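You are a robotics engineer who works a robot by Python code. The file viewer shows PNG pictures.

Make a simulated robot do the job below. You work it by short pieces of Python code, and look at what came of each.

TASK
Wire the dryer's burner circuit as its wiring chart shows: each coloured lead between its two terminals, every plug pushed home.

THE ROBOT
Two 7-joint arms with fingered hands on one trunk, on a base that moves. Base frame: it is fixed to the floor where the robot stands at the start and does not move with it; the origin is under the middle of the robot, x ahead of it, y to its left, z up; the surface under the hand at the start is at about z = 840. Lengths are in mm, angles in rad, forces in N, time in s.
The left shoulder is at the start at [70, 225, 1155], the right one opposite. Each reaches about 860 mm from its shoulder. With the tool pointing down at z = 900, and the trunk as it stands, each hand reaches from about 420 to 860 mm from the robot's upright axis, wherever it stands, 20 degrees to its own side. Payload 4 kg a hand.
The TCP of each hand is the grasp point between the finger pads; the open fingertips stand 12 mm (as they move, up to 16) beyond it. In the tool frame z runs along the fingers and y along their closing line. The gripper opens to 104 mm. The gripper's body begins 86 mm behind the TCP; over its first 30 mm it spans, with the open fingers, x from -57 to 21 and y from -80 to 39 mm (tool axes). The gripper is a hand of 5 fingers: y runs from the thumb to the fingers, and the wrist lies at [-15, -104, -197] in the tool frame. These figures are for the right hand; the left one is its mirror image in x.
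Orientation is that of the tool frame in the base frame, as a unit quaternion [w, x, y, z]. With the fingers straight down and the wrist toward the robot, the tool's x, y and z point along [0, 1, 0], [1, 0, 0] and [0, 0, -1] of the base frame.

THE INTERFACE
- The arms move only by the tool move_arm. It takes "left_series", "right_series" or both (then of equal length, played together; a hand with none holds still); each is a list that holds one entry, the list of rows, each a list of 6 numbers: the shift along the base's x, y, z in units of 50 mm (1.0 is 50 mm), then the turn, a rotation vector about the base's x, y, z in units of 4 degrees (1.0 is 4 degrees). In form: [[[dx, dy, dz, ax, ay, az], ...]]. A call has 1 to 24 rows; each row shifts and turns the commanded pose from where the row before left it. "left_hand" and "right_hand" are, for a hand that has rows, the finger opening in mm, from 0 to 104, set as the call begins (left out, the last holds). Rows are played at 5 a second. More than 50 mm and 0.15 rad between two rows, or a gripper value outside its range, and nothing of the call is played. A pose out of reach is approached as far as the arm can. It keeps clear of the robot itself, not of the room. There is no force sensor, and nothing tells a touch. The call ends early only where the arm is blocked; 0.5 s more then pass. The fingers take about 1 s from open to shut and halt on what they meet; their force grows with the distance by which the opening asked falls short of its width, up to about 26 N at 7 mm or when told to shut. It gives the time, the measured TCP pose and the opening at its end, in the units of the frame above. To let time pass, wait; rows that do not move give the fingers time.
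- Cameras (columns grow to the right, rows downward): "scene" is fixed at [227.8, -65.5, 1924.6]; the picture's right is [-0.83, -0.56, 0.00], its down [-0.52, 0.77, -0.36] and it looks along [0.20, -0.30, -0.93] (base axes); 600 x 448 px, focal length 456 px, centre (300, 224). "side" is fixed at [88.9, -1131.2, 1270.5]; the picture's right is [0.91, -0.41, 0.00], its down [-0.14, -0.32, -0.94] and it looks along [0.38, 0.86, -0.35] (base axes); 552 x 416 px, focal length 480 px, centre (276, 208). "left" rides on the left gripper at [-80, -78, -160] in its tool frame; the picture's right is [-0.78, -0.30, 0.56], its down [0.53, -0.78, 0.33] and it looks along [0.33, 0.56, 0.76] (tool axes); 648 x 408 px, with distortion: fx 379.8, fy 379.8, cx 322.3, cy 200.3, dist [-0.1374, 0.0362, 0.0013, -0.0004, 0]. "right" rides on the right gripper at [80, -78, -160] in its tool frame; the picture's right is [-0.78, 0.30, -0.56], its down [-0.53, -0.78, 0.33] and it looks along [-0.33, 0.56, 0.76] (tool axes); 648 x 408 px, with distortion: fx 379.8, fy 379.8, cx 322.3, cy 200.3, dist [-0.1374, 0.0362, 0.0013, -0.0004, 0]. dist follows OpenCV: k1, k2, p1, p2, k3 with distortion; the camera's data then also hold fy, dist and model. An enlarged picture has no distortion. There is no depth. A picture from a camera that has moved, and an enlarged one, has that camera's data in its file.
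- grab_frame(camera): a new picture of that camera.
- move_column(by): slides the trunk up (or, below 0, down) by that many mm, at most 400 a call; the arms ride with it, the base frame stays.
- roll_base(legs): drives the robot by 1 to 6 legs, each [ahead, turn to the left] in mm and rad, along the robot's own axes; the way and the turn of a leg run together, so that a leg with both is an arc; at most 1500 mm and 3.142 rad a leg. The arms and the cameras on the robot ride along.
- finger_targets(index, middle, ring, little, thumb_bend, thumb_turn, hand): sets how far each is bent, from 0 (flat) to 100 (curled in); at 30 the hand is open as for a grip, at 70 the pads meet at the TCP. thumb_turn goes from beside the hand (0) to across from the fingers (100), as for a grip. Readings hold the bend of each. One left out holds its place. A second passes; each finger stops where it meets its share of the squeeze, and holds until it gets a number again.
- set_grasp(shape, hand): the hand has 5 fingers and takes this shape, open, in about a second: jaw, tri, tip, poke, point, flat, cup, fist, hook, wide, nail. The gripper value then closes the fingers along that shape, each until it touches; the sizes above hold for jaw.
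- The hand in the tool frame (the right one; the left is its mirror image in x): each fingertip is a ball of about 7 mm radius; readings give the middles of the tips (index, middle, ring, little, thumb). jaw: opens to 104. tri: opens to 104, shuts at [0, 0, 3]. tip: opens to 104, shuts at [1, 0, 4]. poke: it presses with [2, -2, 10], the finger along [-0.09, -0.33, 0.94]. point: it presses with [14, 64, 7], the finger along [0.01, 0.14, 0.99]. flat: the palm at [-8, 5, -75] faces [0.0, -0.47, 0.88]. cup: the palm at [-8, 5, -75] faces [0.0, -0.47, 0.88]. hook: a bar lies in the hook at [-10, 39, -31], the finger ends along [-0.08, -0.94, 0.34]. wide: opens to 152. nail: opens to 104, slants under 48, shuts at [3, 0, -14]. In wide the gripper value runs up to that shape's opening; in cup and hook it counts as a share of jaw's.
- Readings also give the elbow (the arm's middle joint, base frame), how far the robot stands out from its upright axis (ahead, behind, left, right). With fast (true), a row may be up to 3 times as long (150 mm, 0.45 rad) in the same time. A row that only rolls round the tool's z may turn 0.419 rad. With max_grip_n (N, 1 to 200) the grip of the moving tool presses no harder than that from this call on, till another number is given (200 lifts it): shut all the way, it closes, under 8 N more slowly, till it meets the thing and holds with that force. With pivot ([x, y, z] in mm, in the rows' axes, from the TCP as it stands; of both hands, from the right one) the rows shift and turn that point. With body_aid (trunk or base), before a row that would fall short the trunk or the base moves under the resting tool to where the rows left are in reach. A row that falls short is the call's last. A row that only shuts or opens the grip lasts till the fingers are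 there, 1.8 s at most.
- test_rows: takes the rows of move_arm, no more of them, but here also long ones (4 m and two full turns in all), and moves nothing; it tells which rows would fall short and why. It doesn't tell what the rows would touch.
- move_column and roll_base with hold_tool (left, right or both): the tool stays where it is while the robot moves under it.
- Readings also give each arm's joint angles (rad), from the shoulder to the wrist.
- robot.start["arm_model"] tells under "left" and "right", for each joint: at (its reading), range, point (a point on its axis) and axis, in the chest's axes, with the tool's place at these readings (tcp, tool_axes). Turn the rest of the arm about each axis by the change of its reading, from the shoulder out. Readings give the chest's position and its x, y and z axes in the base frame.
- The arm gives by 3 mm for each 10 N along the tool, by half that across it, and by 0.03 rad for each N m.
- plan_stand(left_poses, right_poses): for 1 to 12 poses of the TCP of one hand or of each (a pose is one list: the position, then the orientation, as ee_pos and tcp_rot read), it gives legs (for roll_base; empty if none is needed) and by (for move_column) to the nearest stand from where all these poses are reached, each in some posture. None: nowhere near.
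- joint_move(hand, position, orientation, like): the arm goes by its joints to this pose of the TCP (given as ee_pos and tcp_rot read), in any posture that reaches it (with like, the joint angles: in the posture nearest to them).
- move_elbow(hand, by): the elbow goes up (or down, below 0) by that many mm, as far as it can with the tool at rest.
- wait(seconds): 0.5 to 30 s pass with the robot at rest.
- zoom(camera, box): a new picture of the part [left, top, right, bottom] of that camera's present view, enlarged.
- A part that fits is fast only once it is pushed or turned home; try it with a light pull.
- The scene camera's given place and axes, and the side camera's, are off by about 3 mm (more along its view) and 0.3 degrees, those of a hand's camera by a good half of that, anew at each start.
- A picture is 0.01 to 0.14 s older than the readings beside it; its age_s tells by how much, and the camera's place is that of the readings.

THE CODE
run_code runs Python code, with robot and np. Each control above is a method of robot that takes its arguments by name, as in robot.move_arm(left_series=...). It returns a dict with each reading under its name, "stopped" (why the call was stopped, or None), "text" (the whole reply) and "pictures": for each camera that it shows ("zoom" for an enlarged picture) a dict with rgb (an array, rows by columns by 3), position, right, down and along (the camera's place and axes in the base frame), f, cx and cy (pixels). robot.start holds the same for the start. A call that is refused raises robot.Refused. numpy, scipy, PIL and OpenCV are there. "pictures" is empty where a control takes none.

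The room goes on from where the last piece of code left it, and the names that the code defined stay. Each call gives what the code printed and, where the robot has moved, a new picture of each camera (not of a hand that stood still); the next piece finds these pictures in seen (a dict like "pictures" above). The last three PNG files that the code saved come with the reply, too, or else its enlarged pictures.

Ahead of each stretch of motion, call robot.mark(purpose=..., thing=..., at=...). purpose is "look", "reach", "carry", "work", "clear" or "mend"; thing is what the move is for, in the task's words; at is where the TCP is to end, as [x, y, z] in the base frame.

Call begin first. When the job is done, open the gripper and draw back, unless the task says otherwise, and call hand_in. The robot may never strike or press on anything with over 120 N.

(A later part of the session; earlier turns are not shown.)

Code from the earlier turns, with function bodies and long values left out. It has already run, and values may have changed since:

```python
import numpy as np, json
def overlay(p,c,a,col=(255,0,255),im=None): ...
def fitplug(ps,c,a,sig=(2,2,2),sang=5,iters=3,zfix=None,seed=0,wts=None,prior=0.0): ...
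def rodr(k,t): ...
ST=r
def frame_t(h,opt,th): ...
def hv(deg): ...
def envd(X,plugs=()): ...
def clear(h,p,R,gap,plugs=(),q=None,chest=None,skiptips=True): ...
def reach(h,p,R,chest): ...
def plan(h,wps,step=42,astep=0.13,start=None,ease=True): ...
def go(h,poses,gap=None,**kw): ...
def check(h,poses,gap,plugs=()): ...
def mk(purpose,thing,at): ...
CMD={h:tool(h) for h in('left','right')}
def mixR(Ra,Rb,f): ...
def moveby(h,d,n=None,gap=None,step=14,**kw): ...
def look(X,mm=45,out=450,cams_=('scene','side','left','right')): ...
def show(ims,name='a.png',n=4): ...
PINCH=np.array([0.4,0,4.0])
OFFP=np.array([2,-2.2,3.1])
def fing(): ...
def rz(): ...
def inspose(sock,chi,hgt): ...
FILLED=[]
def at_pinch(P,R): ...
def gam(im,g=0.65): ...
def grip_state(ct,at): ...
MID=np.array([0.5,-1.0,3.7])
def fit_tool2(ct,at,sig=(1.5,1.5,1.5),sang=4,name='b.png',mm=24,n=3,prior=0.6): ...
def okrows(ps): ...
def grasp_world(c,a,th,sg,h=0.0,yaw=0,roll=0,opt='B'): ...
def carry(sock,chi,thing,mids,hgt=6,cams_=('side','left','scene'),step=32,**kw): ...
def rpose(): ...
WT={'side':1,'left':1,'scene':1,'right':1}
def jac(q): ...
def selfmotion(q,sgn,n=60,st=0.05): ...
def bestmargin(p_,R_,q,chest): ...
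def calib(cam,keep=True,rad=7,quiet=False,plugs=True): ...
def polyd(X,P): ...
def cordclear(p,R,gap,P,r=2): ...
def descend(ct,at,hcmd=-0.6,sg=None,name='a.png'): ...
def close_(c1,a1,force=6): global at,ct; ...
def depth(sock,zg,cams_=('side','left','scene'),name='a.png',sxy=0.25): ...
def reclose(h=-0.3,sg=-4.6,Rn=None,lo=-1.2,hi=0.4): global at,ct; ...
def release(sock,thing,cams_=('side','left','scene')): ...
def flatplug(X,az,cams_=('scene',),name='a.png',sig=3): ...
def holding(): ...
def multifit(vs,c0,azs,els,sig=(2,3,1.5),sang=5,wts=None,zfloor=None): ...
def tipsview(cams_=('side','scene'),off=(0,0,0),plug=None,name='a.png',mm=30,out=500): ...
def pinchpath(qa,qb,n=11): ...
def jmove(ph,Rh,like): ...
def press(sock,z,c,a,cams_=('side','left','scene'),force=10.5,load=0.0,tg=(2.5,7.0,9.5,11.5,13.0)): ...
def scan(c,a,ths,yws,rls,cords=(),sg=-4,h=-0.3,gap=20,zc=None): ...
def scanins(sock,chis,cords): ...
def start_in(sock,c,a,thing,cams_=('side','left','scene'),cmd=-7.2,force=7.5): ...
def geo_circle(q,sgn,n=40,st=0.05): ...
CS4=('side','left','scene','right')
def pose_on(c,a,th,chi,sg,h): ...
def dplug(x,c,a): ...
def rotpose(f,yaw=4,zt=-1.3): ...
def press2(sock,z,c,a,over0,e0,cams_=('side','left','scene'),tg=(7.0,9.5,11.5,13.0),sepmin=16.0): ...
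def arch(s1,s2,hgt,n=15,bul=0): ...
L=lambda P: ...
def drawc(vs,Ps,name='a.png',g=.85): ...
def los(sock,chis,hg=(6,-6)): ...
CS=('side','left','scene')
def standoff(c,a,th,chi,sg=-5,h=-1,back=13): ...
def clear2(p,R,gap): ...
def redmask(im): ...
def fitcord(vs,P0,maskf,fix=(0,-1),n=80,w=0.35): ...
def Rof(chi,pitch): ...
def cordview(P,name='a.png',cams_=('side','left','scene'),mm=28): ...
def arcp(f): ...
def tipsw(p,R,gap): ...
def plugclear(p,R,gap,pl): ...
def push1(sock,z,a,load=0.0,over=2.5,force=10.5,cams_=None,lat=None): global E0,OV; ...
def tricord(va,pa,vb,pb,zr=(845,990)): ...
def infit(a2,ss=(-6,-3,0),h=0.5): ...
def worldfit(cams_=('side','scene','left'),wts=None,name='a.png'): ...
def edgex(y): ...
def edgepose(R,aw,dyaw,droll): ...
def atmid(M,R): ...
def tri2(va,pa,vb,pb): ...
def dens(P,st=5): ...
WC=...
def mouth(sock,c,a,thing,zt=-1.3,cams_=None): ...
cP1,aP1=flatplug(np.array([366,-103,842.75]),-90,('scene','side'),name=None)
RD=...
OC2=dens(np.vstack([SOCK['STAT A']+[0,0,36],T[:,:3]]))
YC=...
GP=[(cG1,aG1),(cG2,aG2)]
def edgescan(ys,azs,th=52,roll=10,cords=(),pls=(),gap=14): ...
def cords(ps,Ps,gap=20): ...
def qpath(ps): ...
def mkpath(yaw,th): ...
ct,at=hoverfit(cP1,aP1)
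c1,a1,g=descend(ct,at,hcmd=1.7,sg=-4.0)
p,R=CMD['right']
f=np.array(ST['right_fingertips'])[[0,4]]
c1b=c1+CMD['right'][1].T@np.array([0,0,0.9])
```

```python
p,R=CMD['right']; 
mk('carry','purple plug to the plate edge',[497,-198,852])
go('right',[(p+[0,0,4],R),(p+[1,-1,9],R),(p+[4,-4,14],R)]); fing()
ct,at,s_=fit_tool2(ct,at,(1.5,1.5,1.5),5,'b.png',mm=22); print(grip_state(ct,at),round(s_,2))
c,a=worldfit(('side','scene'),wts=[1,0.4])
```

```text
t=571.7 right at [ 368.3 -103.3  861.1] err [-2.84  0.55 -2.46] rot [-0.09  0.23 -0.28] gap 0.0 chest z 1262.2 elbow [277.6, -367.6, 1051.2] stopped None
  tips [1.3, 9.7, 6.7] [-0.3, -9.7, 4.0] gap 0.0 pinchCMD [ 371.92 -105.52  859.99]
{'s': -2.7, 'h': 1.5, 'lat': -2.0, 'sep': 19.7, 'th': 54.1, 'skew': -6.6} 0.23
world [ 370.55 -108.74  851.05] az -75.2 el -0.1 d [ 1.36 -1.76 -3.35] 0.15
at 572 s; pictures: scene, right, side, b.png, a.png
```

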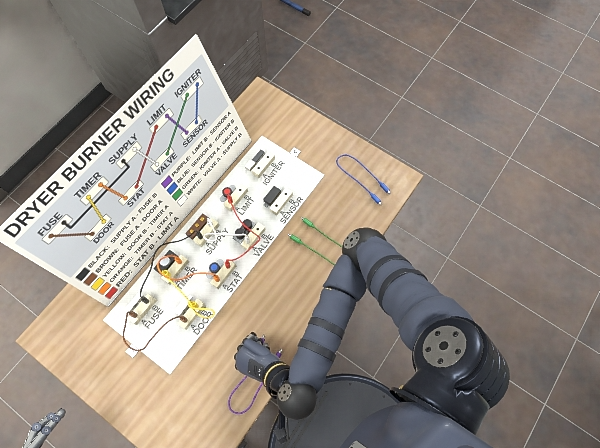

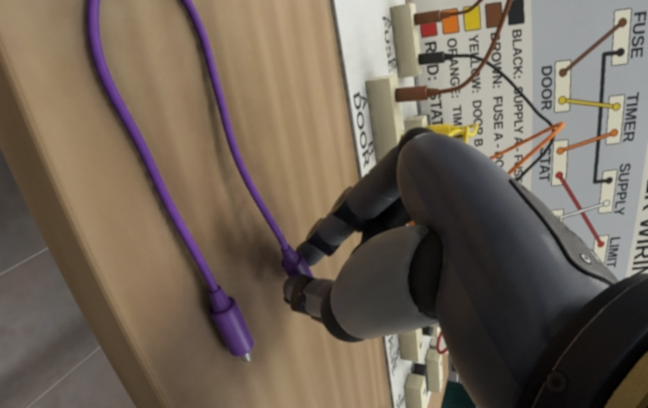

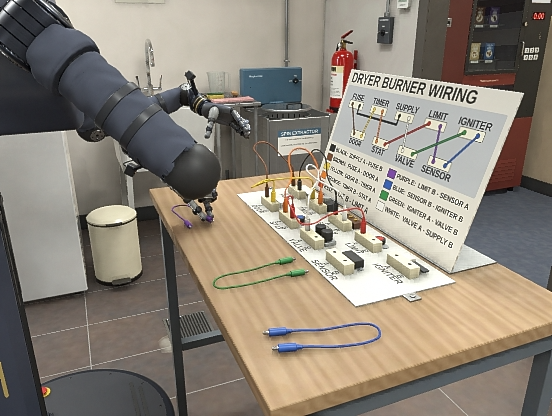

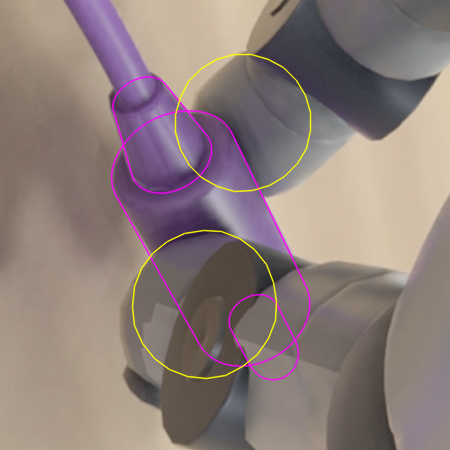

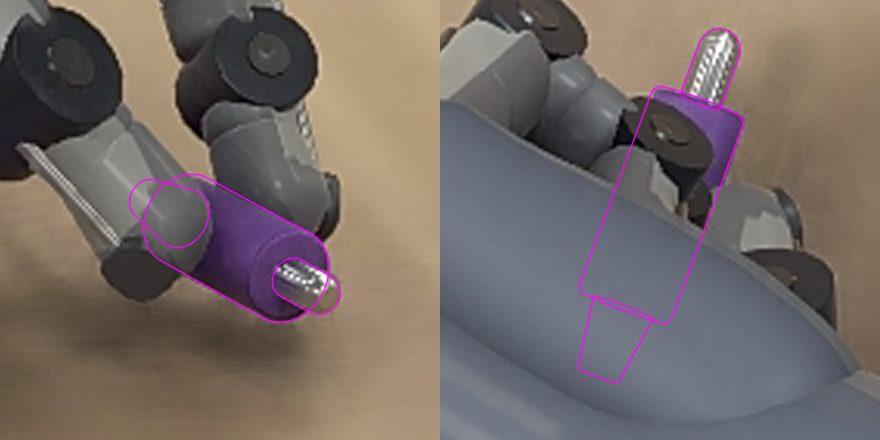

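```python
def toedge(y,az,hover=6,roll=10,dx=0.5,th=None,mids=(),cs=(),step=26,run=True,thing='plug to the plate edge'):
    """hand azimuth az (of its own plug line), plug axis level"""
    p,R=CMD['right']; th=th or grip_state(ct,at)['th']
    _,R2=grasp_world(np.zeros(3),hv(az),th,-5,roll=roll)
    Mt=ct+at*grip_state(ct,at)['s']           # plug axis point at the pinch, tool frame
    p2=np.array([edgex(y)+dx,y,846.5+hover])+OFFP-R2@Mt
    P0=p+R@PINCH; P2=p2+R2@PINCH; d=P0-P2; d[2]=0; u=d/np.linalg.norm(d)
    wps=[at_pinch(P,m if isinstance(m,np.ndarray) else mixR(R,R2,m)) for P,m in mids]+[at_pinch(P2+u*min(25,np.linalg.norm(d)/2)+[0,0,5],mixR(R,R2,0.92)),(p2,R2,14)]
    ps=plan('right',wps,step=step,astep=0.11); print(check('right',ps,12,FILLED),cords(ps,cs,12))
    if run and okrows(ps):
        mk('carry',thing,p2-[0,0,hover]); go('right',ps); fing()
    return ps
ps=toedge(-198,-47,cs=(RD,YC,OC2),run=False)
print(qpath(ps)[[0,-1]].round(2))
```

```text
(9, 0.22, {'table': (20.1, 1, 0), 'chart': (200.8, 1, 8), 'blocks': (10.3, 1, 8), 'plugs': (12.4, 8, 8)}) [(17.4, 8), (21.3, 5), (14.8, 8)]
[[ 0.77  0.56 -1.69  2.22 -0.13 -1.78  0.96]
 [ 0.75  0.95 -1.51  2.06 -0.24 -0.98  0.8 ]]
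at 572 s; pictures: none, as the robot has not moved
```

```python
ps=toedge(-198,-47,cs=(RD,YC,OC2),thing='purple plug to the plate edge')
ct,at,s_=fit_tool2(ct,at,(1.2,1.2,1.2),5,'b.png',mm=22); print(grip_state(ct,at),round(s_,2))
c,a=worldfit(('side','scene'),wts=[1,0.4]); print('edge',edgex(c[1]))
```

```text
(9, 0.22, {'table': (20.1, 1, 0), 'chart': (200.8, 1, 8), 'blocks': (10.3, 1, 8), 'plugs': (12.4, 8, 8)}) [(17.4, 8), (21.3, 5), (14.8, 8)]
t=573.9 right at [ 499.4 -197.7  860.9] err [ 1.92  0.11 -0.74] rot [ 0.1   0.44 -0.29] gap 0.0 chest z 1265.3 elbow [241.2, -479.8, 1141.1] stopped None
  tips [0.9, 9.4, 5.6] [-0.3, -9.7, 4.0] gap 0.0 pinchCMD [ 499.3  -198.88  858.22]
{'s': -3.0, 'h': 2.5, 'lat': -1.9, 'sep': 19.2, 'th': 55.2, 'skew': -8.7} 0.22
world [ 506.24 -184.49  843.96] az -50.8 el -4.7 d [ 7.97 15.78 -7.98] 0.11
edge 496.32843274684336
at 574 s; pictures: scene, right, side, b.png, a.png
```

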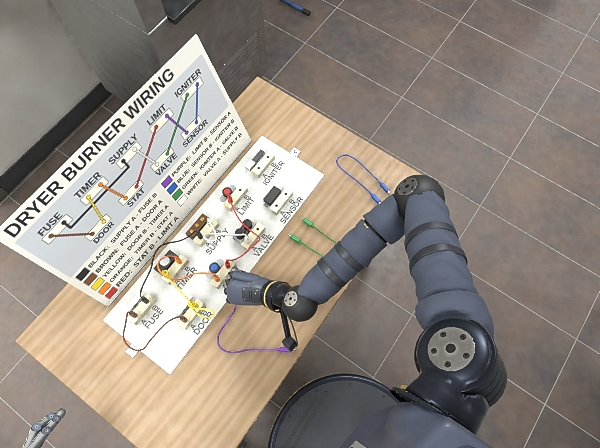

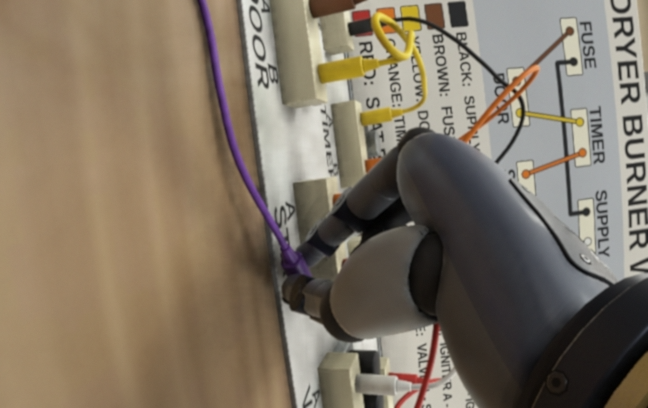

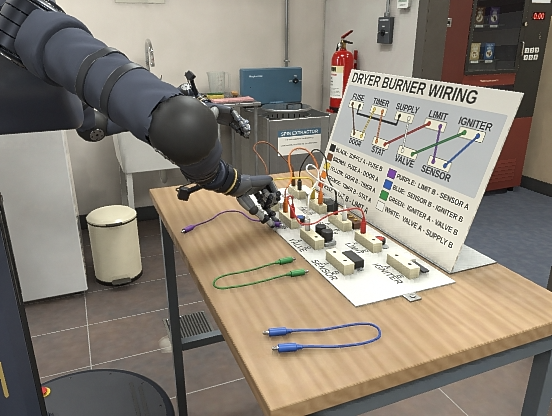

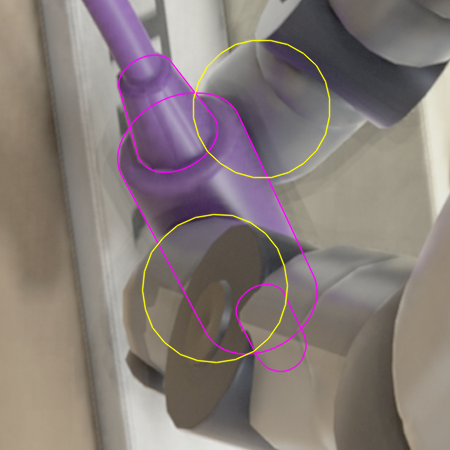

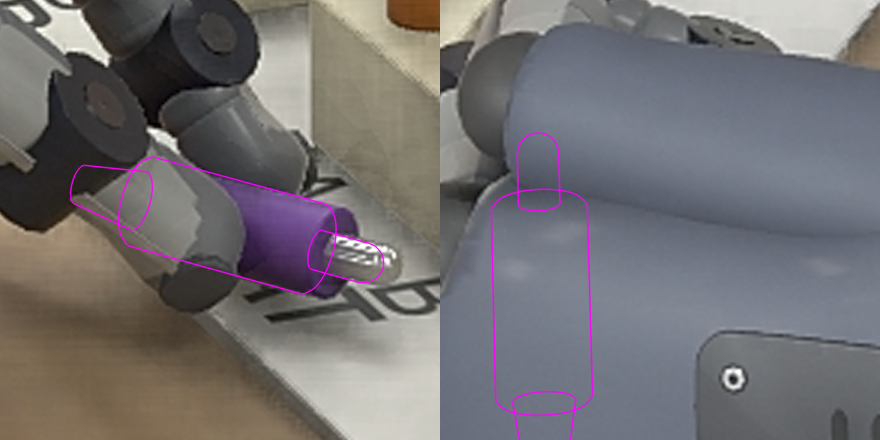

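```python
calib('left'); c,a=worldfit(('side','left'),wts=[1,1]); print('edge',edgex(c[1]))
```

```text
calib left [ 0.42 -0.41 -0.29 -0.02  0.06 -0.02] {'LIMIT B': 0.1, 'IGNITER B': 0.0, 'SENSOR A': 0.0, 'SENSOR B': 0.1, 'FUSE A*': 0.3, 'DOOR A*': 0.2, 'SUPPLY A*': 0.2, 'FUSE B*': 0.4, 'TIMER A*': 0.8, 'STAT A*': 0.2, 'TIMER B*': 0.5}
world [ 501.64 -202.46  850.47] az -57.3 el -0.6 d [ 3.36 -2.19 -1.48] 0.22
edge 495.94209039411885
at 574 s; pictures: a.png
```

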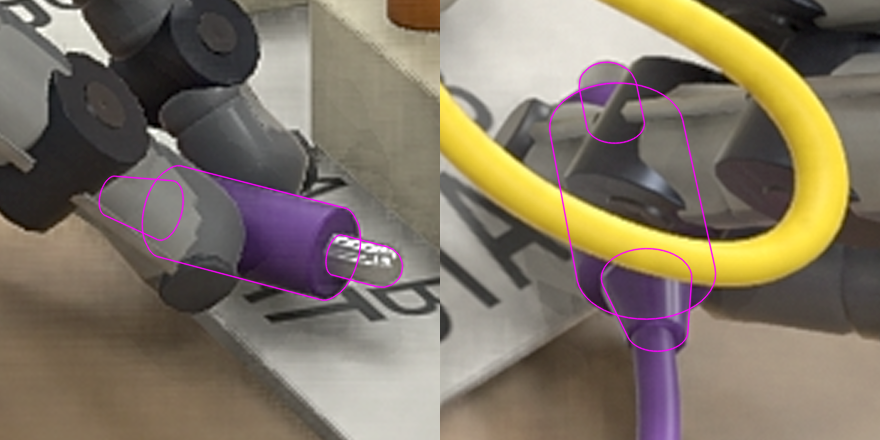

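```python
def setdown(c,a,dx=0.5,extra=0.3,gap=14):
    global ct,at
    M=c-a*5.5; d=np.array([edgex(M[1])+dx-M[0],0,846.5-c[2]-extra]); p,R=CMD['right']
    go('right',[(p+d*[0.9,1,0.55],R),(p+d,R)]); fing()
    moveby('right',[0,0,0],1,gap=gap); fing()
    ct,at,s_=fit_tool2(ct,at,(1.5,1.5,1.5),5,'b.png',mm=24); g=grip_state(ct,at); print('open',g,round(s_,2)); return g,c+d+[0,0,extra]
g,cE=setdown(c,a)
vs=look(cE,28,440,('side','left')); c,a,s_=fitplug(vs,cE,a,(1.5,1.5,.4),5); show([overlay(q,c,a,im=gam(q['rgb'],.8)) for q in vs],'a.png'); print(c,a)
```

```text
t=574.8 right at [ 494.3 -197.1  857.7] err [-1.06  0.71  0.32] rot [-0.03  0.21 -0.23] gap 0.0 chest z 1265.3 elbow [238.6, -477.4, 1140.8] stopped None
  tips [0.2, 10.2, 5.9] [-0.3, -9.7, 4.0] gap 0.0 pinchCMD [ 497.18 -198.88  853.96]
t=576.3 right at [ 494.8 -197.9  857.4] err [-0.56 -0.09  0.02] rot [ 0.19  0.36 -0.3 ] gap 16.8 chest z 1265.3 elbow [238.6, -477.4, 1140.8] stopped None
  tips [0.1, 13.6, 3.9] [-0.2, -14.8, 3.0] gap 16.8 pinchCMD [ 497.18 -198.88  853.96]
open {'s': -3.4, 'h': 3.1, 'lat': -1.6, 'sep': 28.4, 'th': 55.7, 'skew': -13.3} 0.24
[ 496.66 -202.42  846.88] [ 0.39 -0.92  0.05]
at 576 s; pictures: scene, right, side, b.png, a.png
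```

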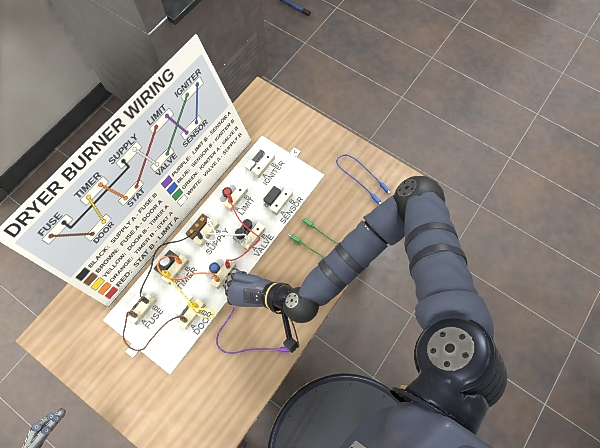

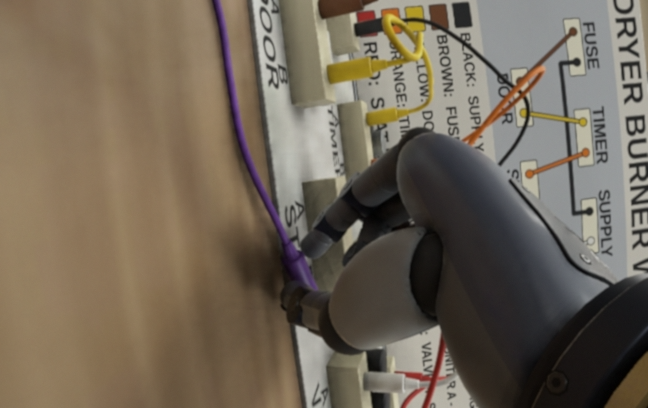

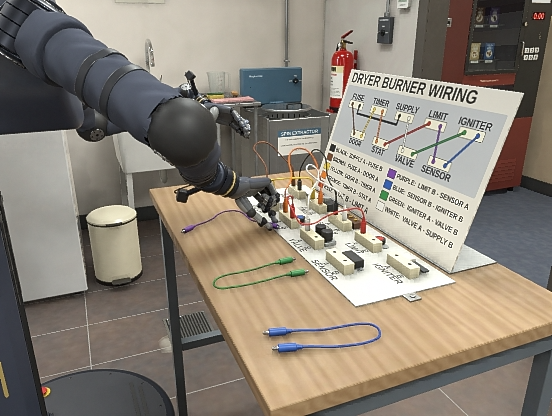

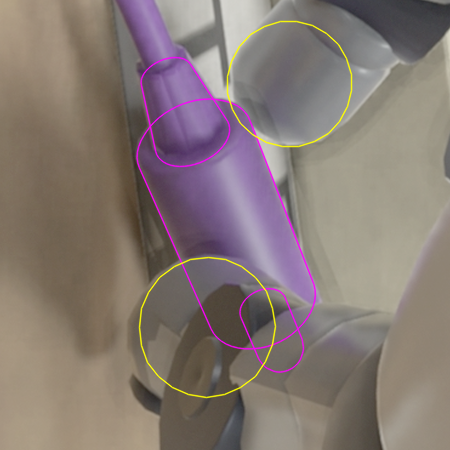

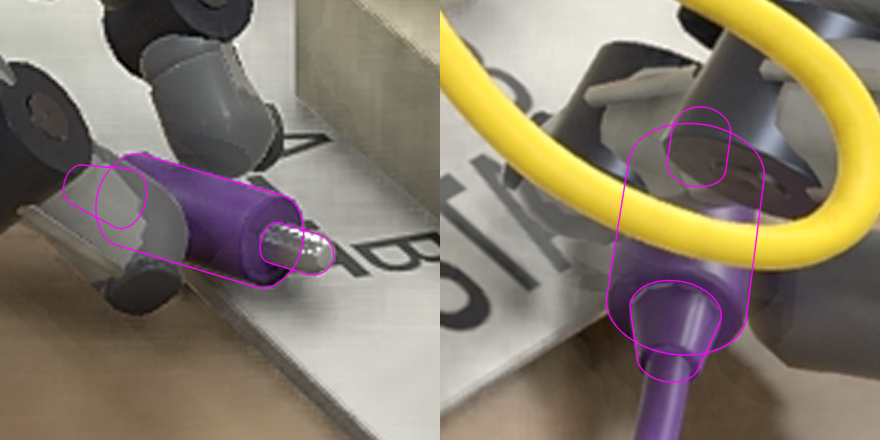

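```python
mk('reach','purple plug, deeper pinch',CMD['right'][0]-[0,0,3.5])
g=reclose(h=-0.5,sg=-5.0,lo=-1.6,hi=0.3)
```

```text
t=576.9 right at [ 494.1 -196.5  854.1] err [-0.54  0.04 -0.2 ] rot [ 0.19  0.36 -0.3 ] gap 16.8 chest z 1265.3 elbow [241.8, -478.3, 1131.8] stopped None
astride {'s': -4.3, 'h': 0.8, 'lat': -1.4, 'sep': 29.2, 'th': 55.6, 'skew': -13.0} 0.2
t=577.6 right at [ 493.7 -196.2  853.8] err [-1.11  0.22  0.65] rot [ 0.02  0.35 -0.19] gap 15.4 chest z 1265.3 elbow [241.8, -478.3, 1131.8] stopped None
astride {'s': -4.0, 'h': 0.4, 'lat': -1.6, 'sep': 29.2, 'th': 55.3, 'skew': -13.0} 0.21
t=579.0 right at [ 493.  -196.1  853. ] err [-1.81  0.32 -0.15] rot [ 0.13  0.4  -0.44] gap 12.6 chest z 1265.3 elbow [242.3, -477.2, 1136.7] stopped None
  tips [0.6, 12.1, 3.0] [-0.4, -11.3, 1.7] gap 12.6 pinchCMD [ 496.63 -197.49  849.72]
closed {'s': -5.1, 'h': -0.2, 'lat': -2.4, 'sep': 23.5, 'th': 58.4, 'skew': -9.7} 0.21
at 579 s; pictures: scene, right, side, a.png, b.png
```

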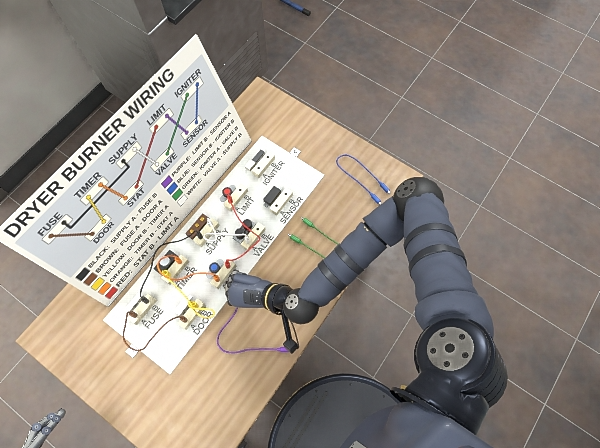

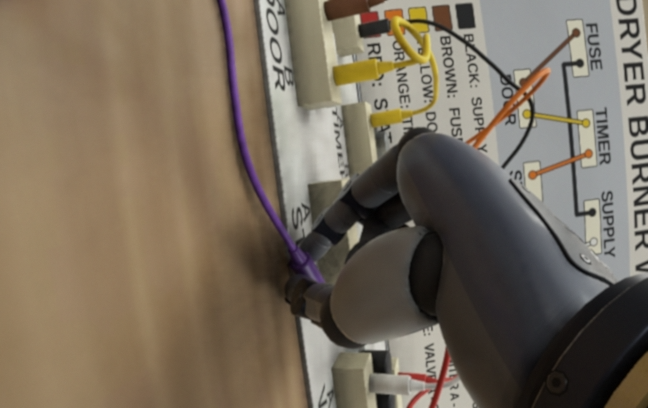

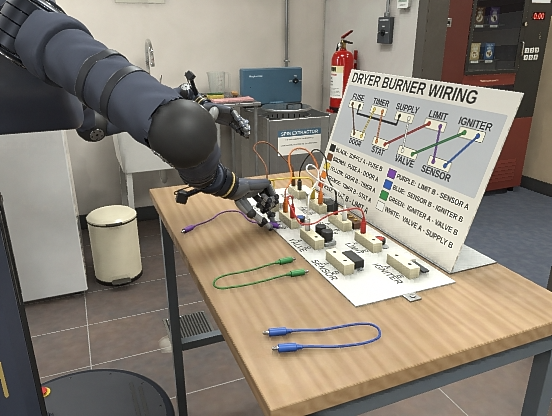

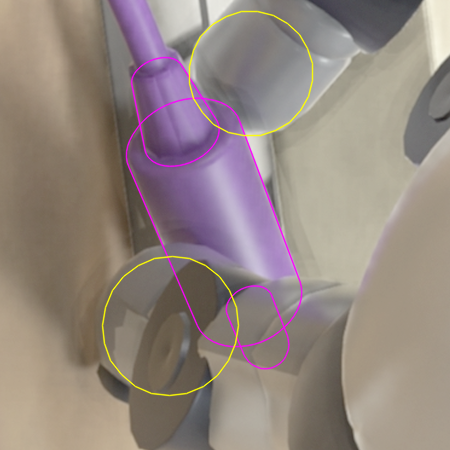

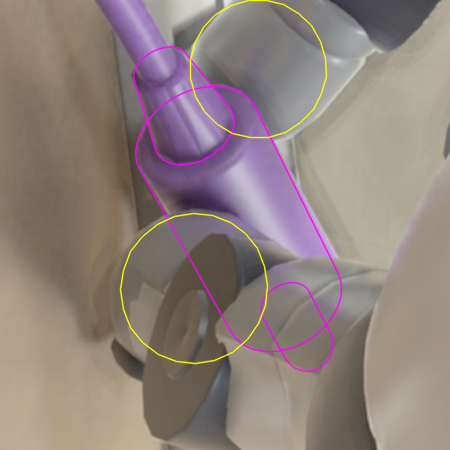

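```python
INH=(ct,at); TH=g['th']; sock='SENSOR A'; ch=np.array(ST['chest position'])
scanins(sock,(0,15,30,45,60,75,90),(RD,))
los(sock,(15,30,45,60,75))
```

```text
0 0.3 blk (14.7, 4) plg (67.3, 5) chart (172.5, 0) [(46.5, 5)]
15 0.28 blk (15.0, 4) plg (80.6, 4) chart (167.8, 0) [(61.4, 5)]
30 0.47 blk (9.0, 11) plg (88.7, 3) chart (163.7, 0) [(70.4, 4)]
45 0.59 blk (3.6, 14) plg (91.9, 3) chart (159.4, 1) [(76.1, 3)]
60 0.68 blk (-4.4, 13) plg (92.8, 0) chart (153.9, 1) [(79.6, 3)]
75 0.81 blk (-6.6, 13) plg (86.3, 1) chart (150.1, 1) [(83.6, 3)]
90 0.62 blk (-6.8, 13) plg (79.5, 1) chart (138.8, 14) [(79.5, 1)]
15 [[-4, -3], [12, 0], [-7, -5]] 0.29
30 [[-6, -8], [12, 1], [-8, -6]] 0.47
45 [[-17, -9], [13, 3], [-10, -7]] 0.59
60 [[-18, -10], [15, 5], [-8, -6]] 0.68
75 [[-17, -21], [16, 6], [-5, -4]] 0.82
at 579 s; pictures: none, as the robot has not moved
```

```python
sv=(INH,TH)
for th in (44,48):
    a_=frame_t('right','B',th)[0]; INH=(MID+a_*5.5,a_); TH=th; print('th',th)
    scanins(sock,(45,60,75,90),(RD,)); los(sock,(45,60,75,90))
INH,TH=sv
for chi in (10,20,30):
    pe,Re=inspose(sock,chi,-12); print(chi,clear('right',pe-OFFP,Re,22,FILLED),[plugclear(pe-OFFP,Re,22,q) for q in GP])
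print(CS,CS4,WT)
```

```text
th 44
45 0.73 blk (13.3, 11) plg (92.9, 3) chart (156.1, 1) [(76.7, 3)]
60 0.84 blk (9.2, 13) plg (92.4, 1) chart (150.6, 1) [(80.5, 3)]
75 0.9 blk (8.0, 13) plg (84.2, 1) chart (146.1, 2) [(84.8, 3)]
90 0.75 blk (6.0, 13) plg (77.1, 1) chart (140.1, 8) [(77.1, 1)]
45 [[-8, -12], [17, 7], [-8, -7]] 0.74
60 [[-3, -9], [18, 8], [-6, -6]] 0.85
75 [[7, 1], [20, 10], [-2, -3]] 0.9
90 [[13, 3], [21, 11], [0, -1]] 0.75
th 48
45 0.7 blk (10.1, 11) plg (92.9, 3) chart (156.6, 1) [(76.7, 3)]
60 0.81 blk (5.3, 13) plg (93.2, 1) chart (151.0, 1) [(80.5, 3)]
75 0.88 blk (4.0, 13) plg (84.9, 1) chart (146.2, 2) [(84.8, 3)]
90 0.72 blk (2.7, 13) plg (77.6, 1) chart (139.4, 8) [(77.8, 1)]
45 [[-10, -18], [17, 7], [-8, -7]] 0.7
60 [[-6, -10], [18, 8], [-6, -6]] 0.82
75 [[4, -4], [20, 10], [-2, -3]] 0.88
90 [[1, -10], [21, 11], [0, -1]] 0.72
10 {'table': (20.1, 13), 'chart': (169.5, 0), 'blocks': (15.1, 4), 'plugs': (77.5, 5)} [(38.7, 5), (15.0, 13)]
20 {'table': (20.1, 13), 'chart': (166.5, 0), 'blocks': (14.9, 6), 'plugs': (83.2, 4)} [(38.9, 5), (18.6, 12)]
30 {'table': (20.1, 13), 'chart': (163.8, 0), 'blocks': (9.4, 11), 'plugs': (88.7, 3)} [(41.6, 5), (22.6, 12)]
('side', 'left', 'scene') ('side', 'left', 'scene', 'right') {'side': 1, 'left': 1, 'scene': 1, 'right': 1}
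at 579 s; pictures: none, as the robot has not moved
```

```python
p,R=CMD['right']; Mw=p+R@MID
for dth in (0,10,14):
  for dy in (0,6):
    Rn=rodr(np.array([0,0,1.]),np.radians(dy))@R@rodr(np.array([0,1.,0]),np.radians(-dth)); pn=Mw-Rn@MID
    an=Rn.T@R@at; cl=clear('right',pn-OFFP,Rn,14,FILLED)
    print(dth,dy,'th',np.degrees(np.arctan2(-an[0],an[2])).round(1),'skew',np.degrees(np.arcsin(an[1])).round(1),cl,[cordclear(pn-OFFP,Rn,14,P) for P in (YC,RD,OC2)],reach('right',pn,Rn,ch)[0].round(2))
c,a=worldfit(('side','left'),wts=[1,0.6])
```

```text
0 0 th 58.4 skew -9.7 {'table': (10.6, 1), 'chart': (203.8, 1), 'blocks': (14.0, 1), 'plugs': (15.1, 11)} [(27.8, 15), (20.7, 14), (17.6, 11)] 0.47
0 6 th 59.6 skew -15.5 {'table': (10.6, 1), 'chart': (206.8, 1), 'blocks': (17.0, 1), 'plugs': (16.5, 11)} [(32.4, 2), (22.2, 13), (19.0, 11)] 0.48
10 0 th 48.4 skew -9.7 {'table': (8.6, 1), 'chart': (203.8, 1), 'blocks': (14.2, 1), 'plugs': (19.5, 11)} [(23.2, 15), (31.5, 14), (22.2, 11)] 0.49
10 6 th 49.6 skew -15.5 {'table': (8.6, 1), 'chart': (206.9, 1), 'blocks': (17.3, 1), 'plugs': (21.9, 11)} [(29.6, 15), (32.4, 13), (24.5, 11)] 0.49
14 0 th 44.4 skew -9.7 {'table': (7.7, 1), 'chart': (203.7, 1), 'blocks': (14.2, 1), 'plugs': (20.6, 1)} [(22.7, 15), (35.9, 14), (24.3, 11)] 0.51
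14 6 th 45.6 skew -15.5 {'table': (7.7, 1), 'chart': (206.9, 1), 'blocks': (17.4, 1), 'plugs': (23.8, 1)} [(29.5, 15), (36.5, 13), (27.0, 11)] 0.5
world [ 498.94 -201.1   847.01] az -54.9 el 2.0 d [ 3.28 -1.3  -1.44] 0.16
at 579 s; pictures: a.png
```

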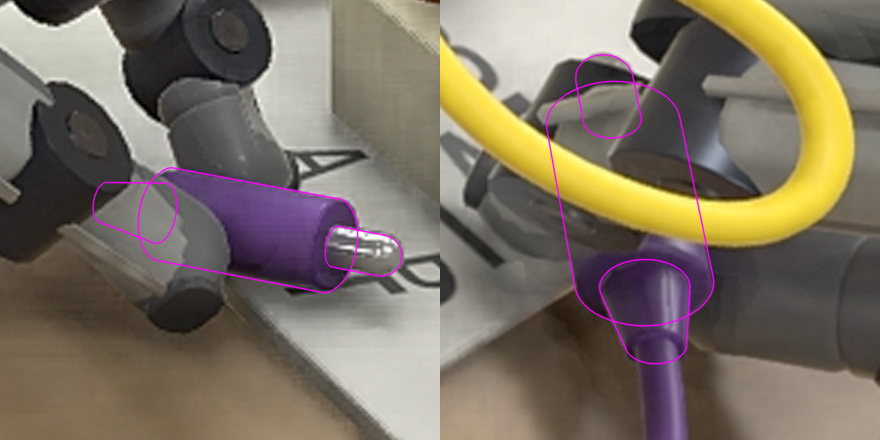

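```python
p,R=CMD['right']; Mw=p+R@MID
Rn=rodr(np.array([0,0,1.]),np.radians(-3))@R@rodr(np.array([0,1.,0]),np.radians(-13))
moveby('right',[0,0,0],1,gap=14); fing()
ct,at,s_=fit_tool2(ct,at,(1.3,1.3,1.3),4,'b.png',mm=24); print(grip_state(ct,at))
g=reclose(h=-0.6,sg=-5.3,Rn=Rn,lo=-1.6,hi=0.3)
```

```text
t=579.7 right at [ 493.1 -196.1  853.1] err [-1.71  0.32 -0.05] rot [ 0.13  0.4  -0.44] gap 14.4 chest z 1265.3 elbow [242.3, -477.2, 1136.7] stopped None
  tips [1.2, 14.2, 3.4] [-0.6, -12.1, 2.0] gap 14.4 pinchCMD [ 496.63 -197.49  849.72]
{'s': -5.3, 'h': -0.9, 'lat': -3.1, 'sep': 26.4, 'th': 59.0, 'skew': -9.9}
t=581.0 right at [ 494.1 -194.   853.7] err [ 0.25  1.35 -0.28] rot [ 0.14 -0.03  0.07] gap 15.5 chest z 1265.3 elbow [255.5, -448.4, 1104.4] stopped None
astride {'s': -5.6, 'h': 0.1, 'lat': -1.6, 'sep': 25.4, 'th': 48.0, 'skew': -4.9} 0.22
t=581.9 right at [ 494.2 -194.3  853.7] err [ 0.35  1.05 -0.28] rot [0.06 0.17 0.15] gap 10.3 chest z 1265.3 elbow [255.5, -448.4, 1104.4] stopped None
  tips [1.3, 13.1, 3.1] [-0.3, -10.9, 2.8] gap 10.3 pinchCMD [ 496.   -197.13  851.09]
closed {'s': -5.1, 'h': 0.6, 'lat': -1.5, 'sep': 24.1, 'th': 45.6, 'skew': -5.2} 0.23
at 582 s; pictures: scene, right, side, a.png, b.png
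```

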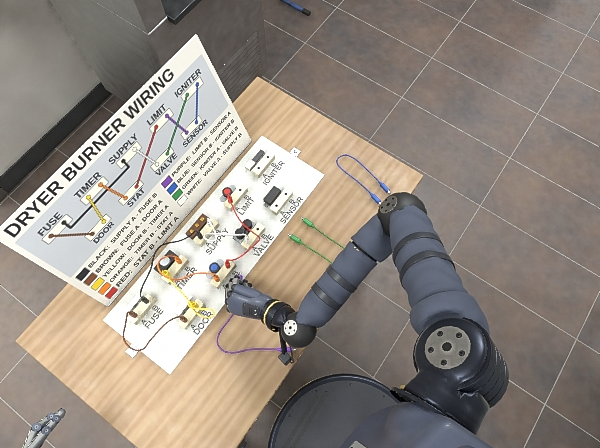

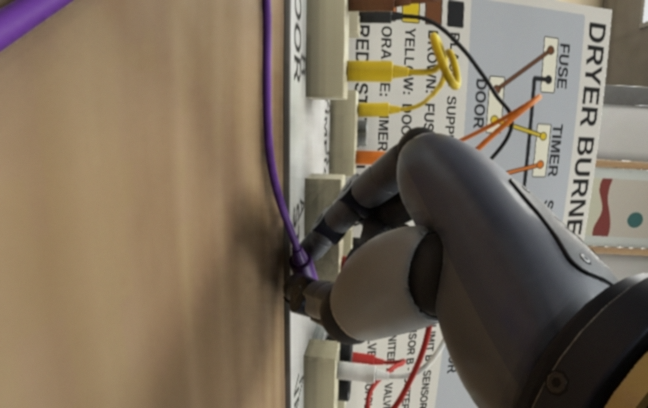

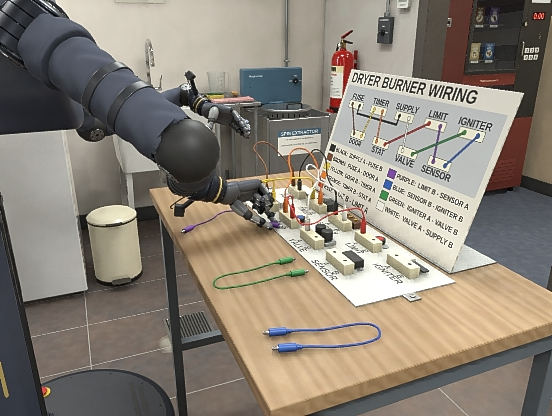

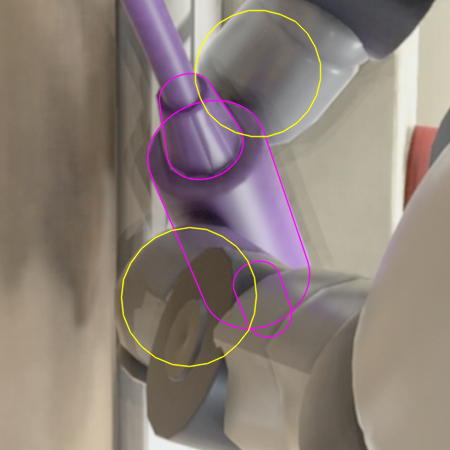

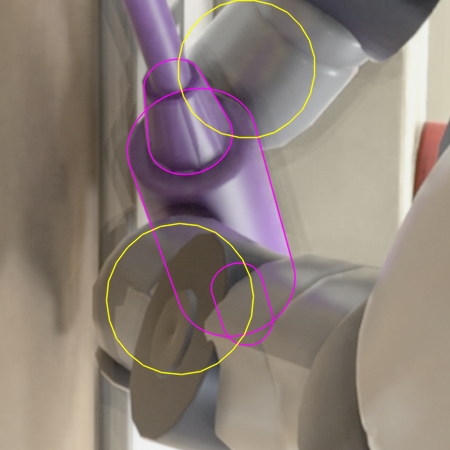

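```python
c,a=worldfit(('side','left'),wts=[1,0.6],name='b.png')
tipsview(('side','left'),plug=None,mm=26,out=700)
print(ct,at,ct+at*g['s'])
```

```text
world [ 499.75 -195.05  845.89] az -56.5 el 3.7 d [ 3.27  3.3  -2.52] 0.16
[-2.71 -0.23  6.87] [-0.71 -0.09  0.7 ] [0.92 0.23 3.32]
at 582 s; pictures: b.png, a.png
```

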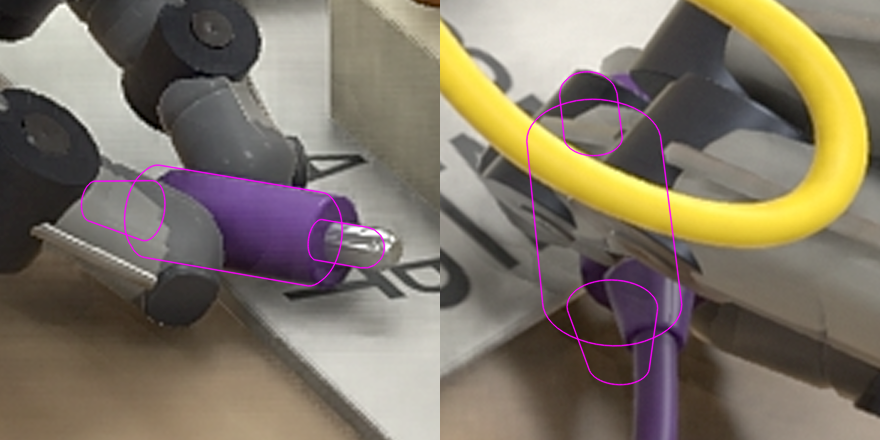

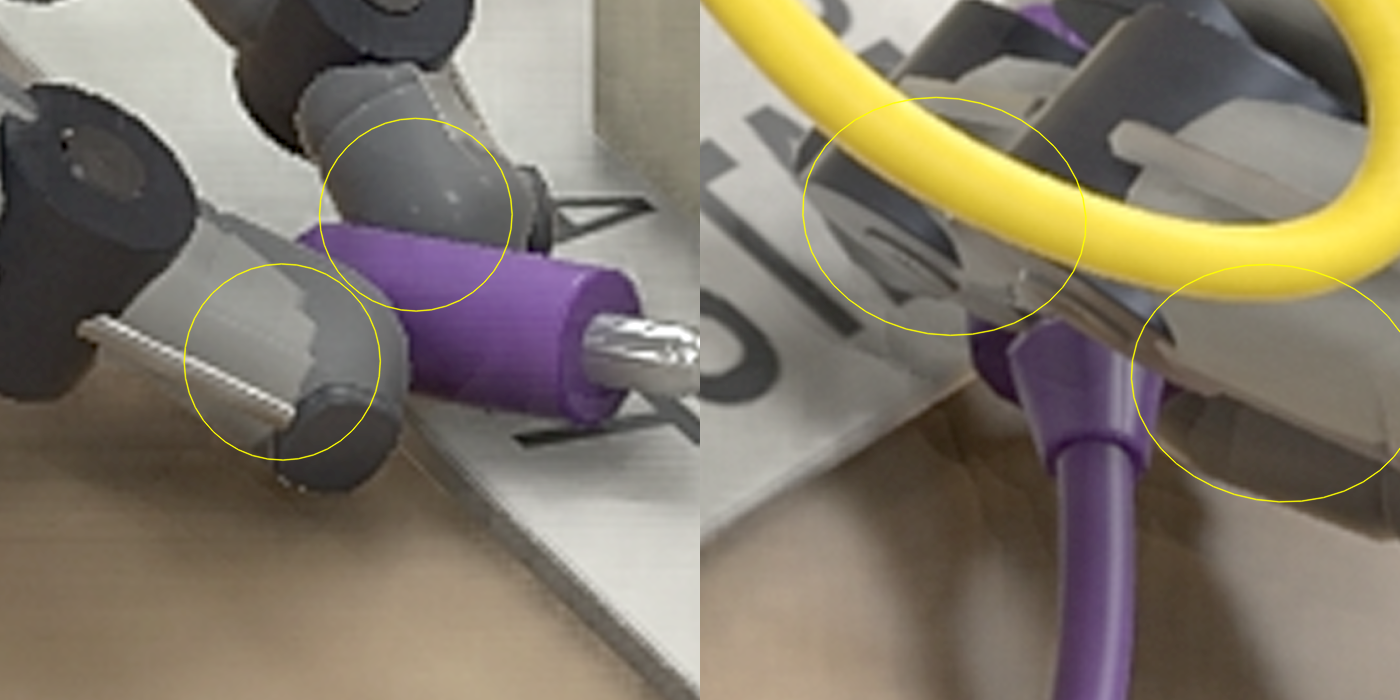

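```python
INH=(ct,at); TH=g['th']; p0,R0=CMD['right']; P0=p0+R0@PINCH
mids=[(P0+[-4,0,12],0.02),(np.array([462,-250,890.]),0.25),(np.array([470,-360,915.]),0.7)]
def precarry(sock,chi,mids,cs,hgt=6,step=32):
    p2,R2=inspose(sock,chi,hgt); p0,R0=CMD['right']
    P2=p2+R2@PINCH; back=np.array(mids[-1][0],float)-P2; back[2]=0; back*=min(1,10/np.linalg.norm(back))
    wps=[at_pinch(P,m if isinstance(m,np.ndarray) else mixR(R0,R2,m)) for P,m in mids]
    wps+=[at_pinch(P2+back+[0,0,14],mixR(wps[-1][1],R2,0.9)),(p2,R2,8)]
    ps=plan('right',wps,step=step,astep=0.13); print(check('right',ps,14,FILLED),cords(ps,cs,14)); Q=qpath(ps); print(Q[-1].round(2))
    tips=np.array([p-OFFP+R@(INH[0]+INH[1]*22.3) for p,R in ps]); print('pin',{k:round(float(d.min()),1) for k,d in envd(tips,FILLED).items()},[round(float(np.linalg.norm(tips[:,None]-P[None],axis=2).min())) for P in cs]); return ps
ps=precarry(sock,78,mids,(RD,WC,YC))
```

```text
(18, 0.29, {'table': (25.5, 4, 0), 'chart': (154.9, 8, 17), 'blocks': (17.0, 1, 0), 'plugs': (20.4, 1, 0)}) [(19.0, 6), (42.7, 7), (23.2, 0)]
[ 0.75  1.34 -1.36  1.42  0.02  0.36  2.19]
pin {'table': 24.5, 'chart': 180.8, 'blocks': 6.0, 'plugs': 31.2} [40, 73, 125]
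at 582 s; pictures: none, as the robot has not moved
```

```python
r_=carry(sock,78,'purple plug to SENSOR A',mids,hgt=6,cams_=CS,step=30)
c,a=r_; print(np.round(ST['right_joint angles'],2))
ct,at,s_=fit_tool2(ct,at,(1.2,1.2,1.2),5,'b.png',mm=22); print(grip_state(ct,at),round(s_,2))
```

```text
at home {'table': (38.2, 13), 'chart': (149.3, 1), 'blocks': (12.6, 13), 'plugs': (84.4, 1)}
(18, 0.28, {'table': (25.3, 4, 0), 'chart': (154.9, 8, 17), 'blocks': (16.7, 1, 0), 'plugs': (20.2, 1, 0)})
t=586.1 right at [ 536.9 -411.3  900.9] err [-0.13  0.88 -0.37] rot [0.31 0.26 0.09] gap 0.0 chest z 1263.1 elbow [126.0, -541.3, 1181.4] stopped None
  tips [2.0, 5.9, 3.3] [-0.5, -4.3, 2.9] gap 0.0 pinchCMD [ 537.9  -409.16  898.77]
calib left [ 0.19  0.06 -0.12  0.01 -0.01 -0.  ] {'LIMIT B': 0.1, 'IGNITER B': 0.0, 'SENSOR A': 0.1, 'FUSE A*': 0.3, 'DOOR A*': 0.2, 'SUPPLY A*': 0.2, 'FUSE B*': 0.4, 'TIMER A*': 1.0, 'STAT A*': 0.2, 'TIMER B*': 0.5}
tip-socket [-1.34 -1.44  8.69] lean deg (tip toward x,y) [3.68 6.33] score 0.09
[ 0.5   1.31 -1.03  1.42 -0.26  0.37  2.4 ]
{'s': -4.4, 'h': 1.9, 'lat': -1.4, 'sep': 10.5, 'th': 32.1, 'skew': -5.3} 0.2
at 586 s; pictures: scene, right, side, a.png, b.png
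```

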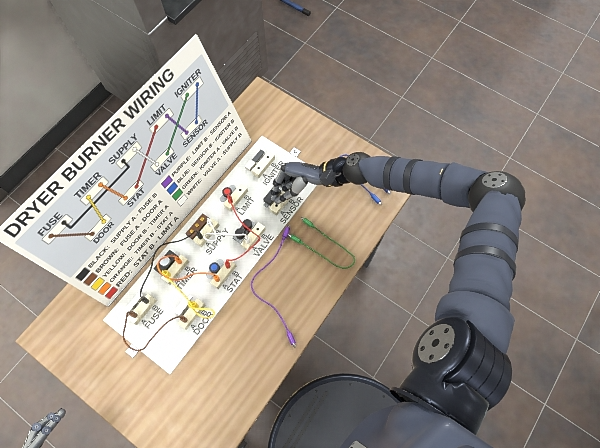

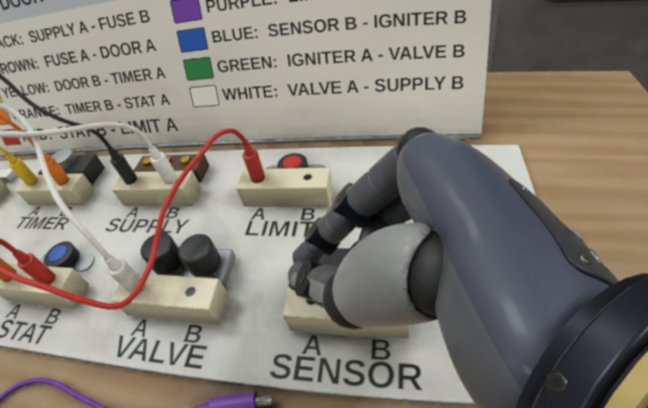

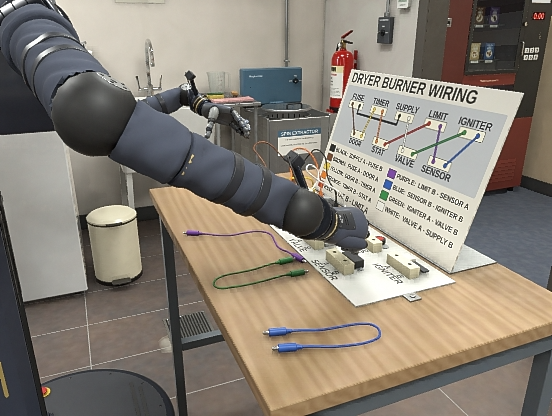

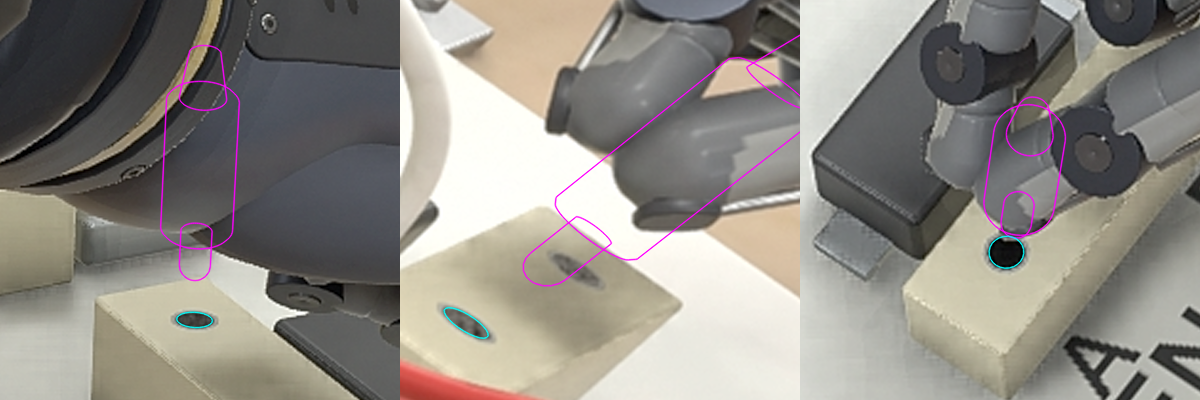

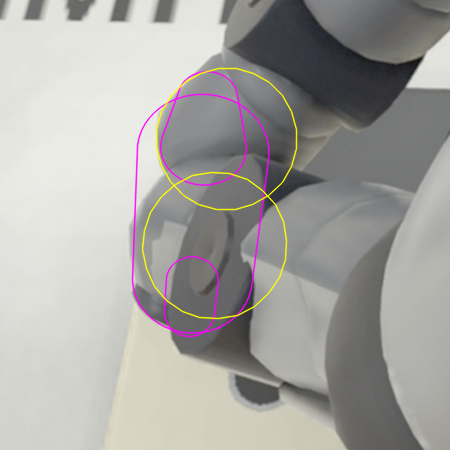

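```python
vs=look(np.array([468,-345,843.]),60,640,('scene','side','left'))
show([gam(p['rgb'],.8) for p in vs],'a.png')
vT=look(np.array([420,-280,840.]),200,900,('scene',))[0]; show([gam(vT['rgb'],.9)],'b.png')
```

```text
at 586 s; pictures: a.png, b.png
```

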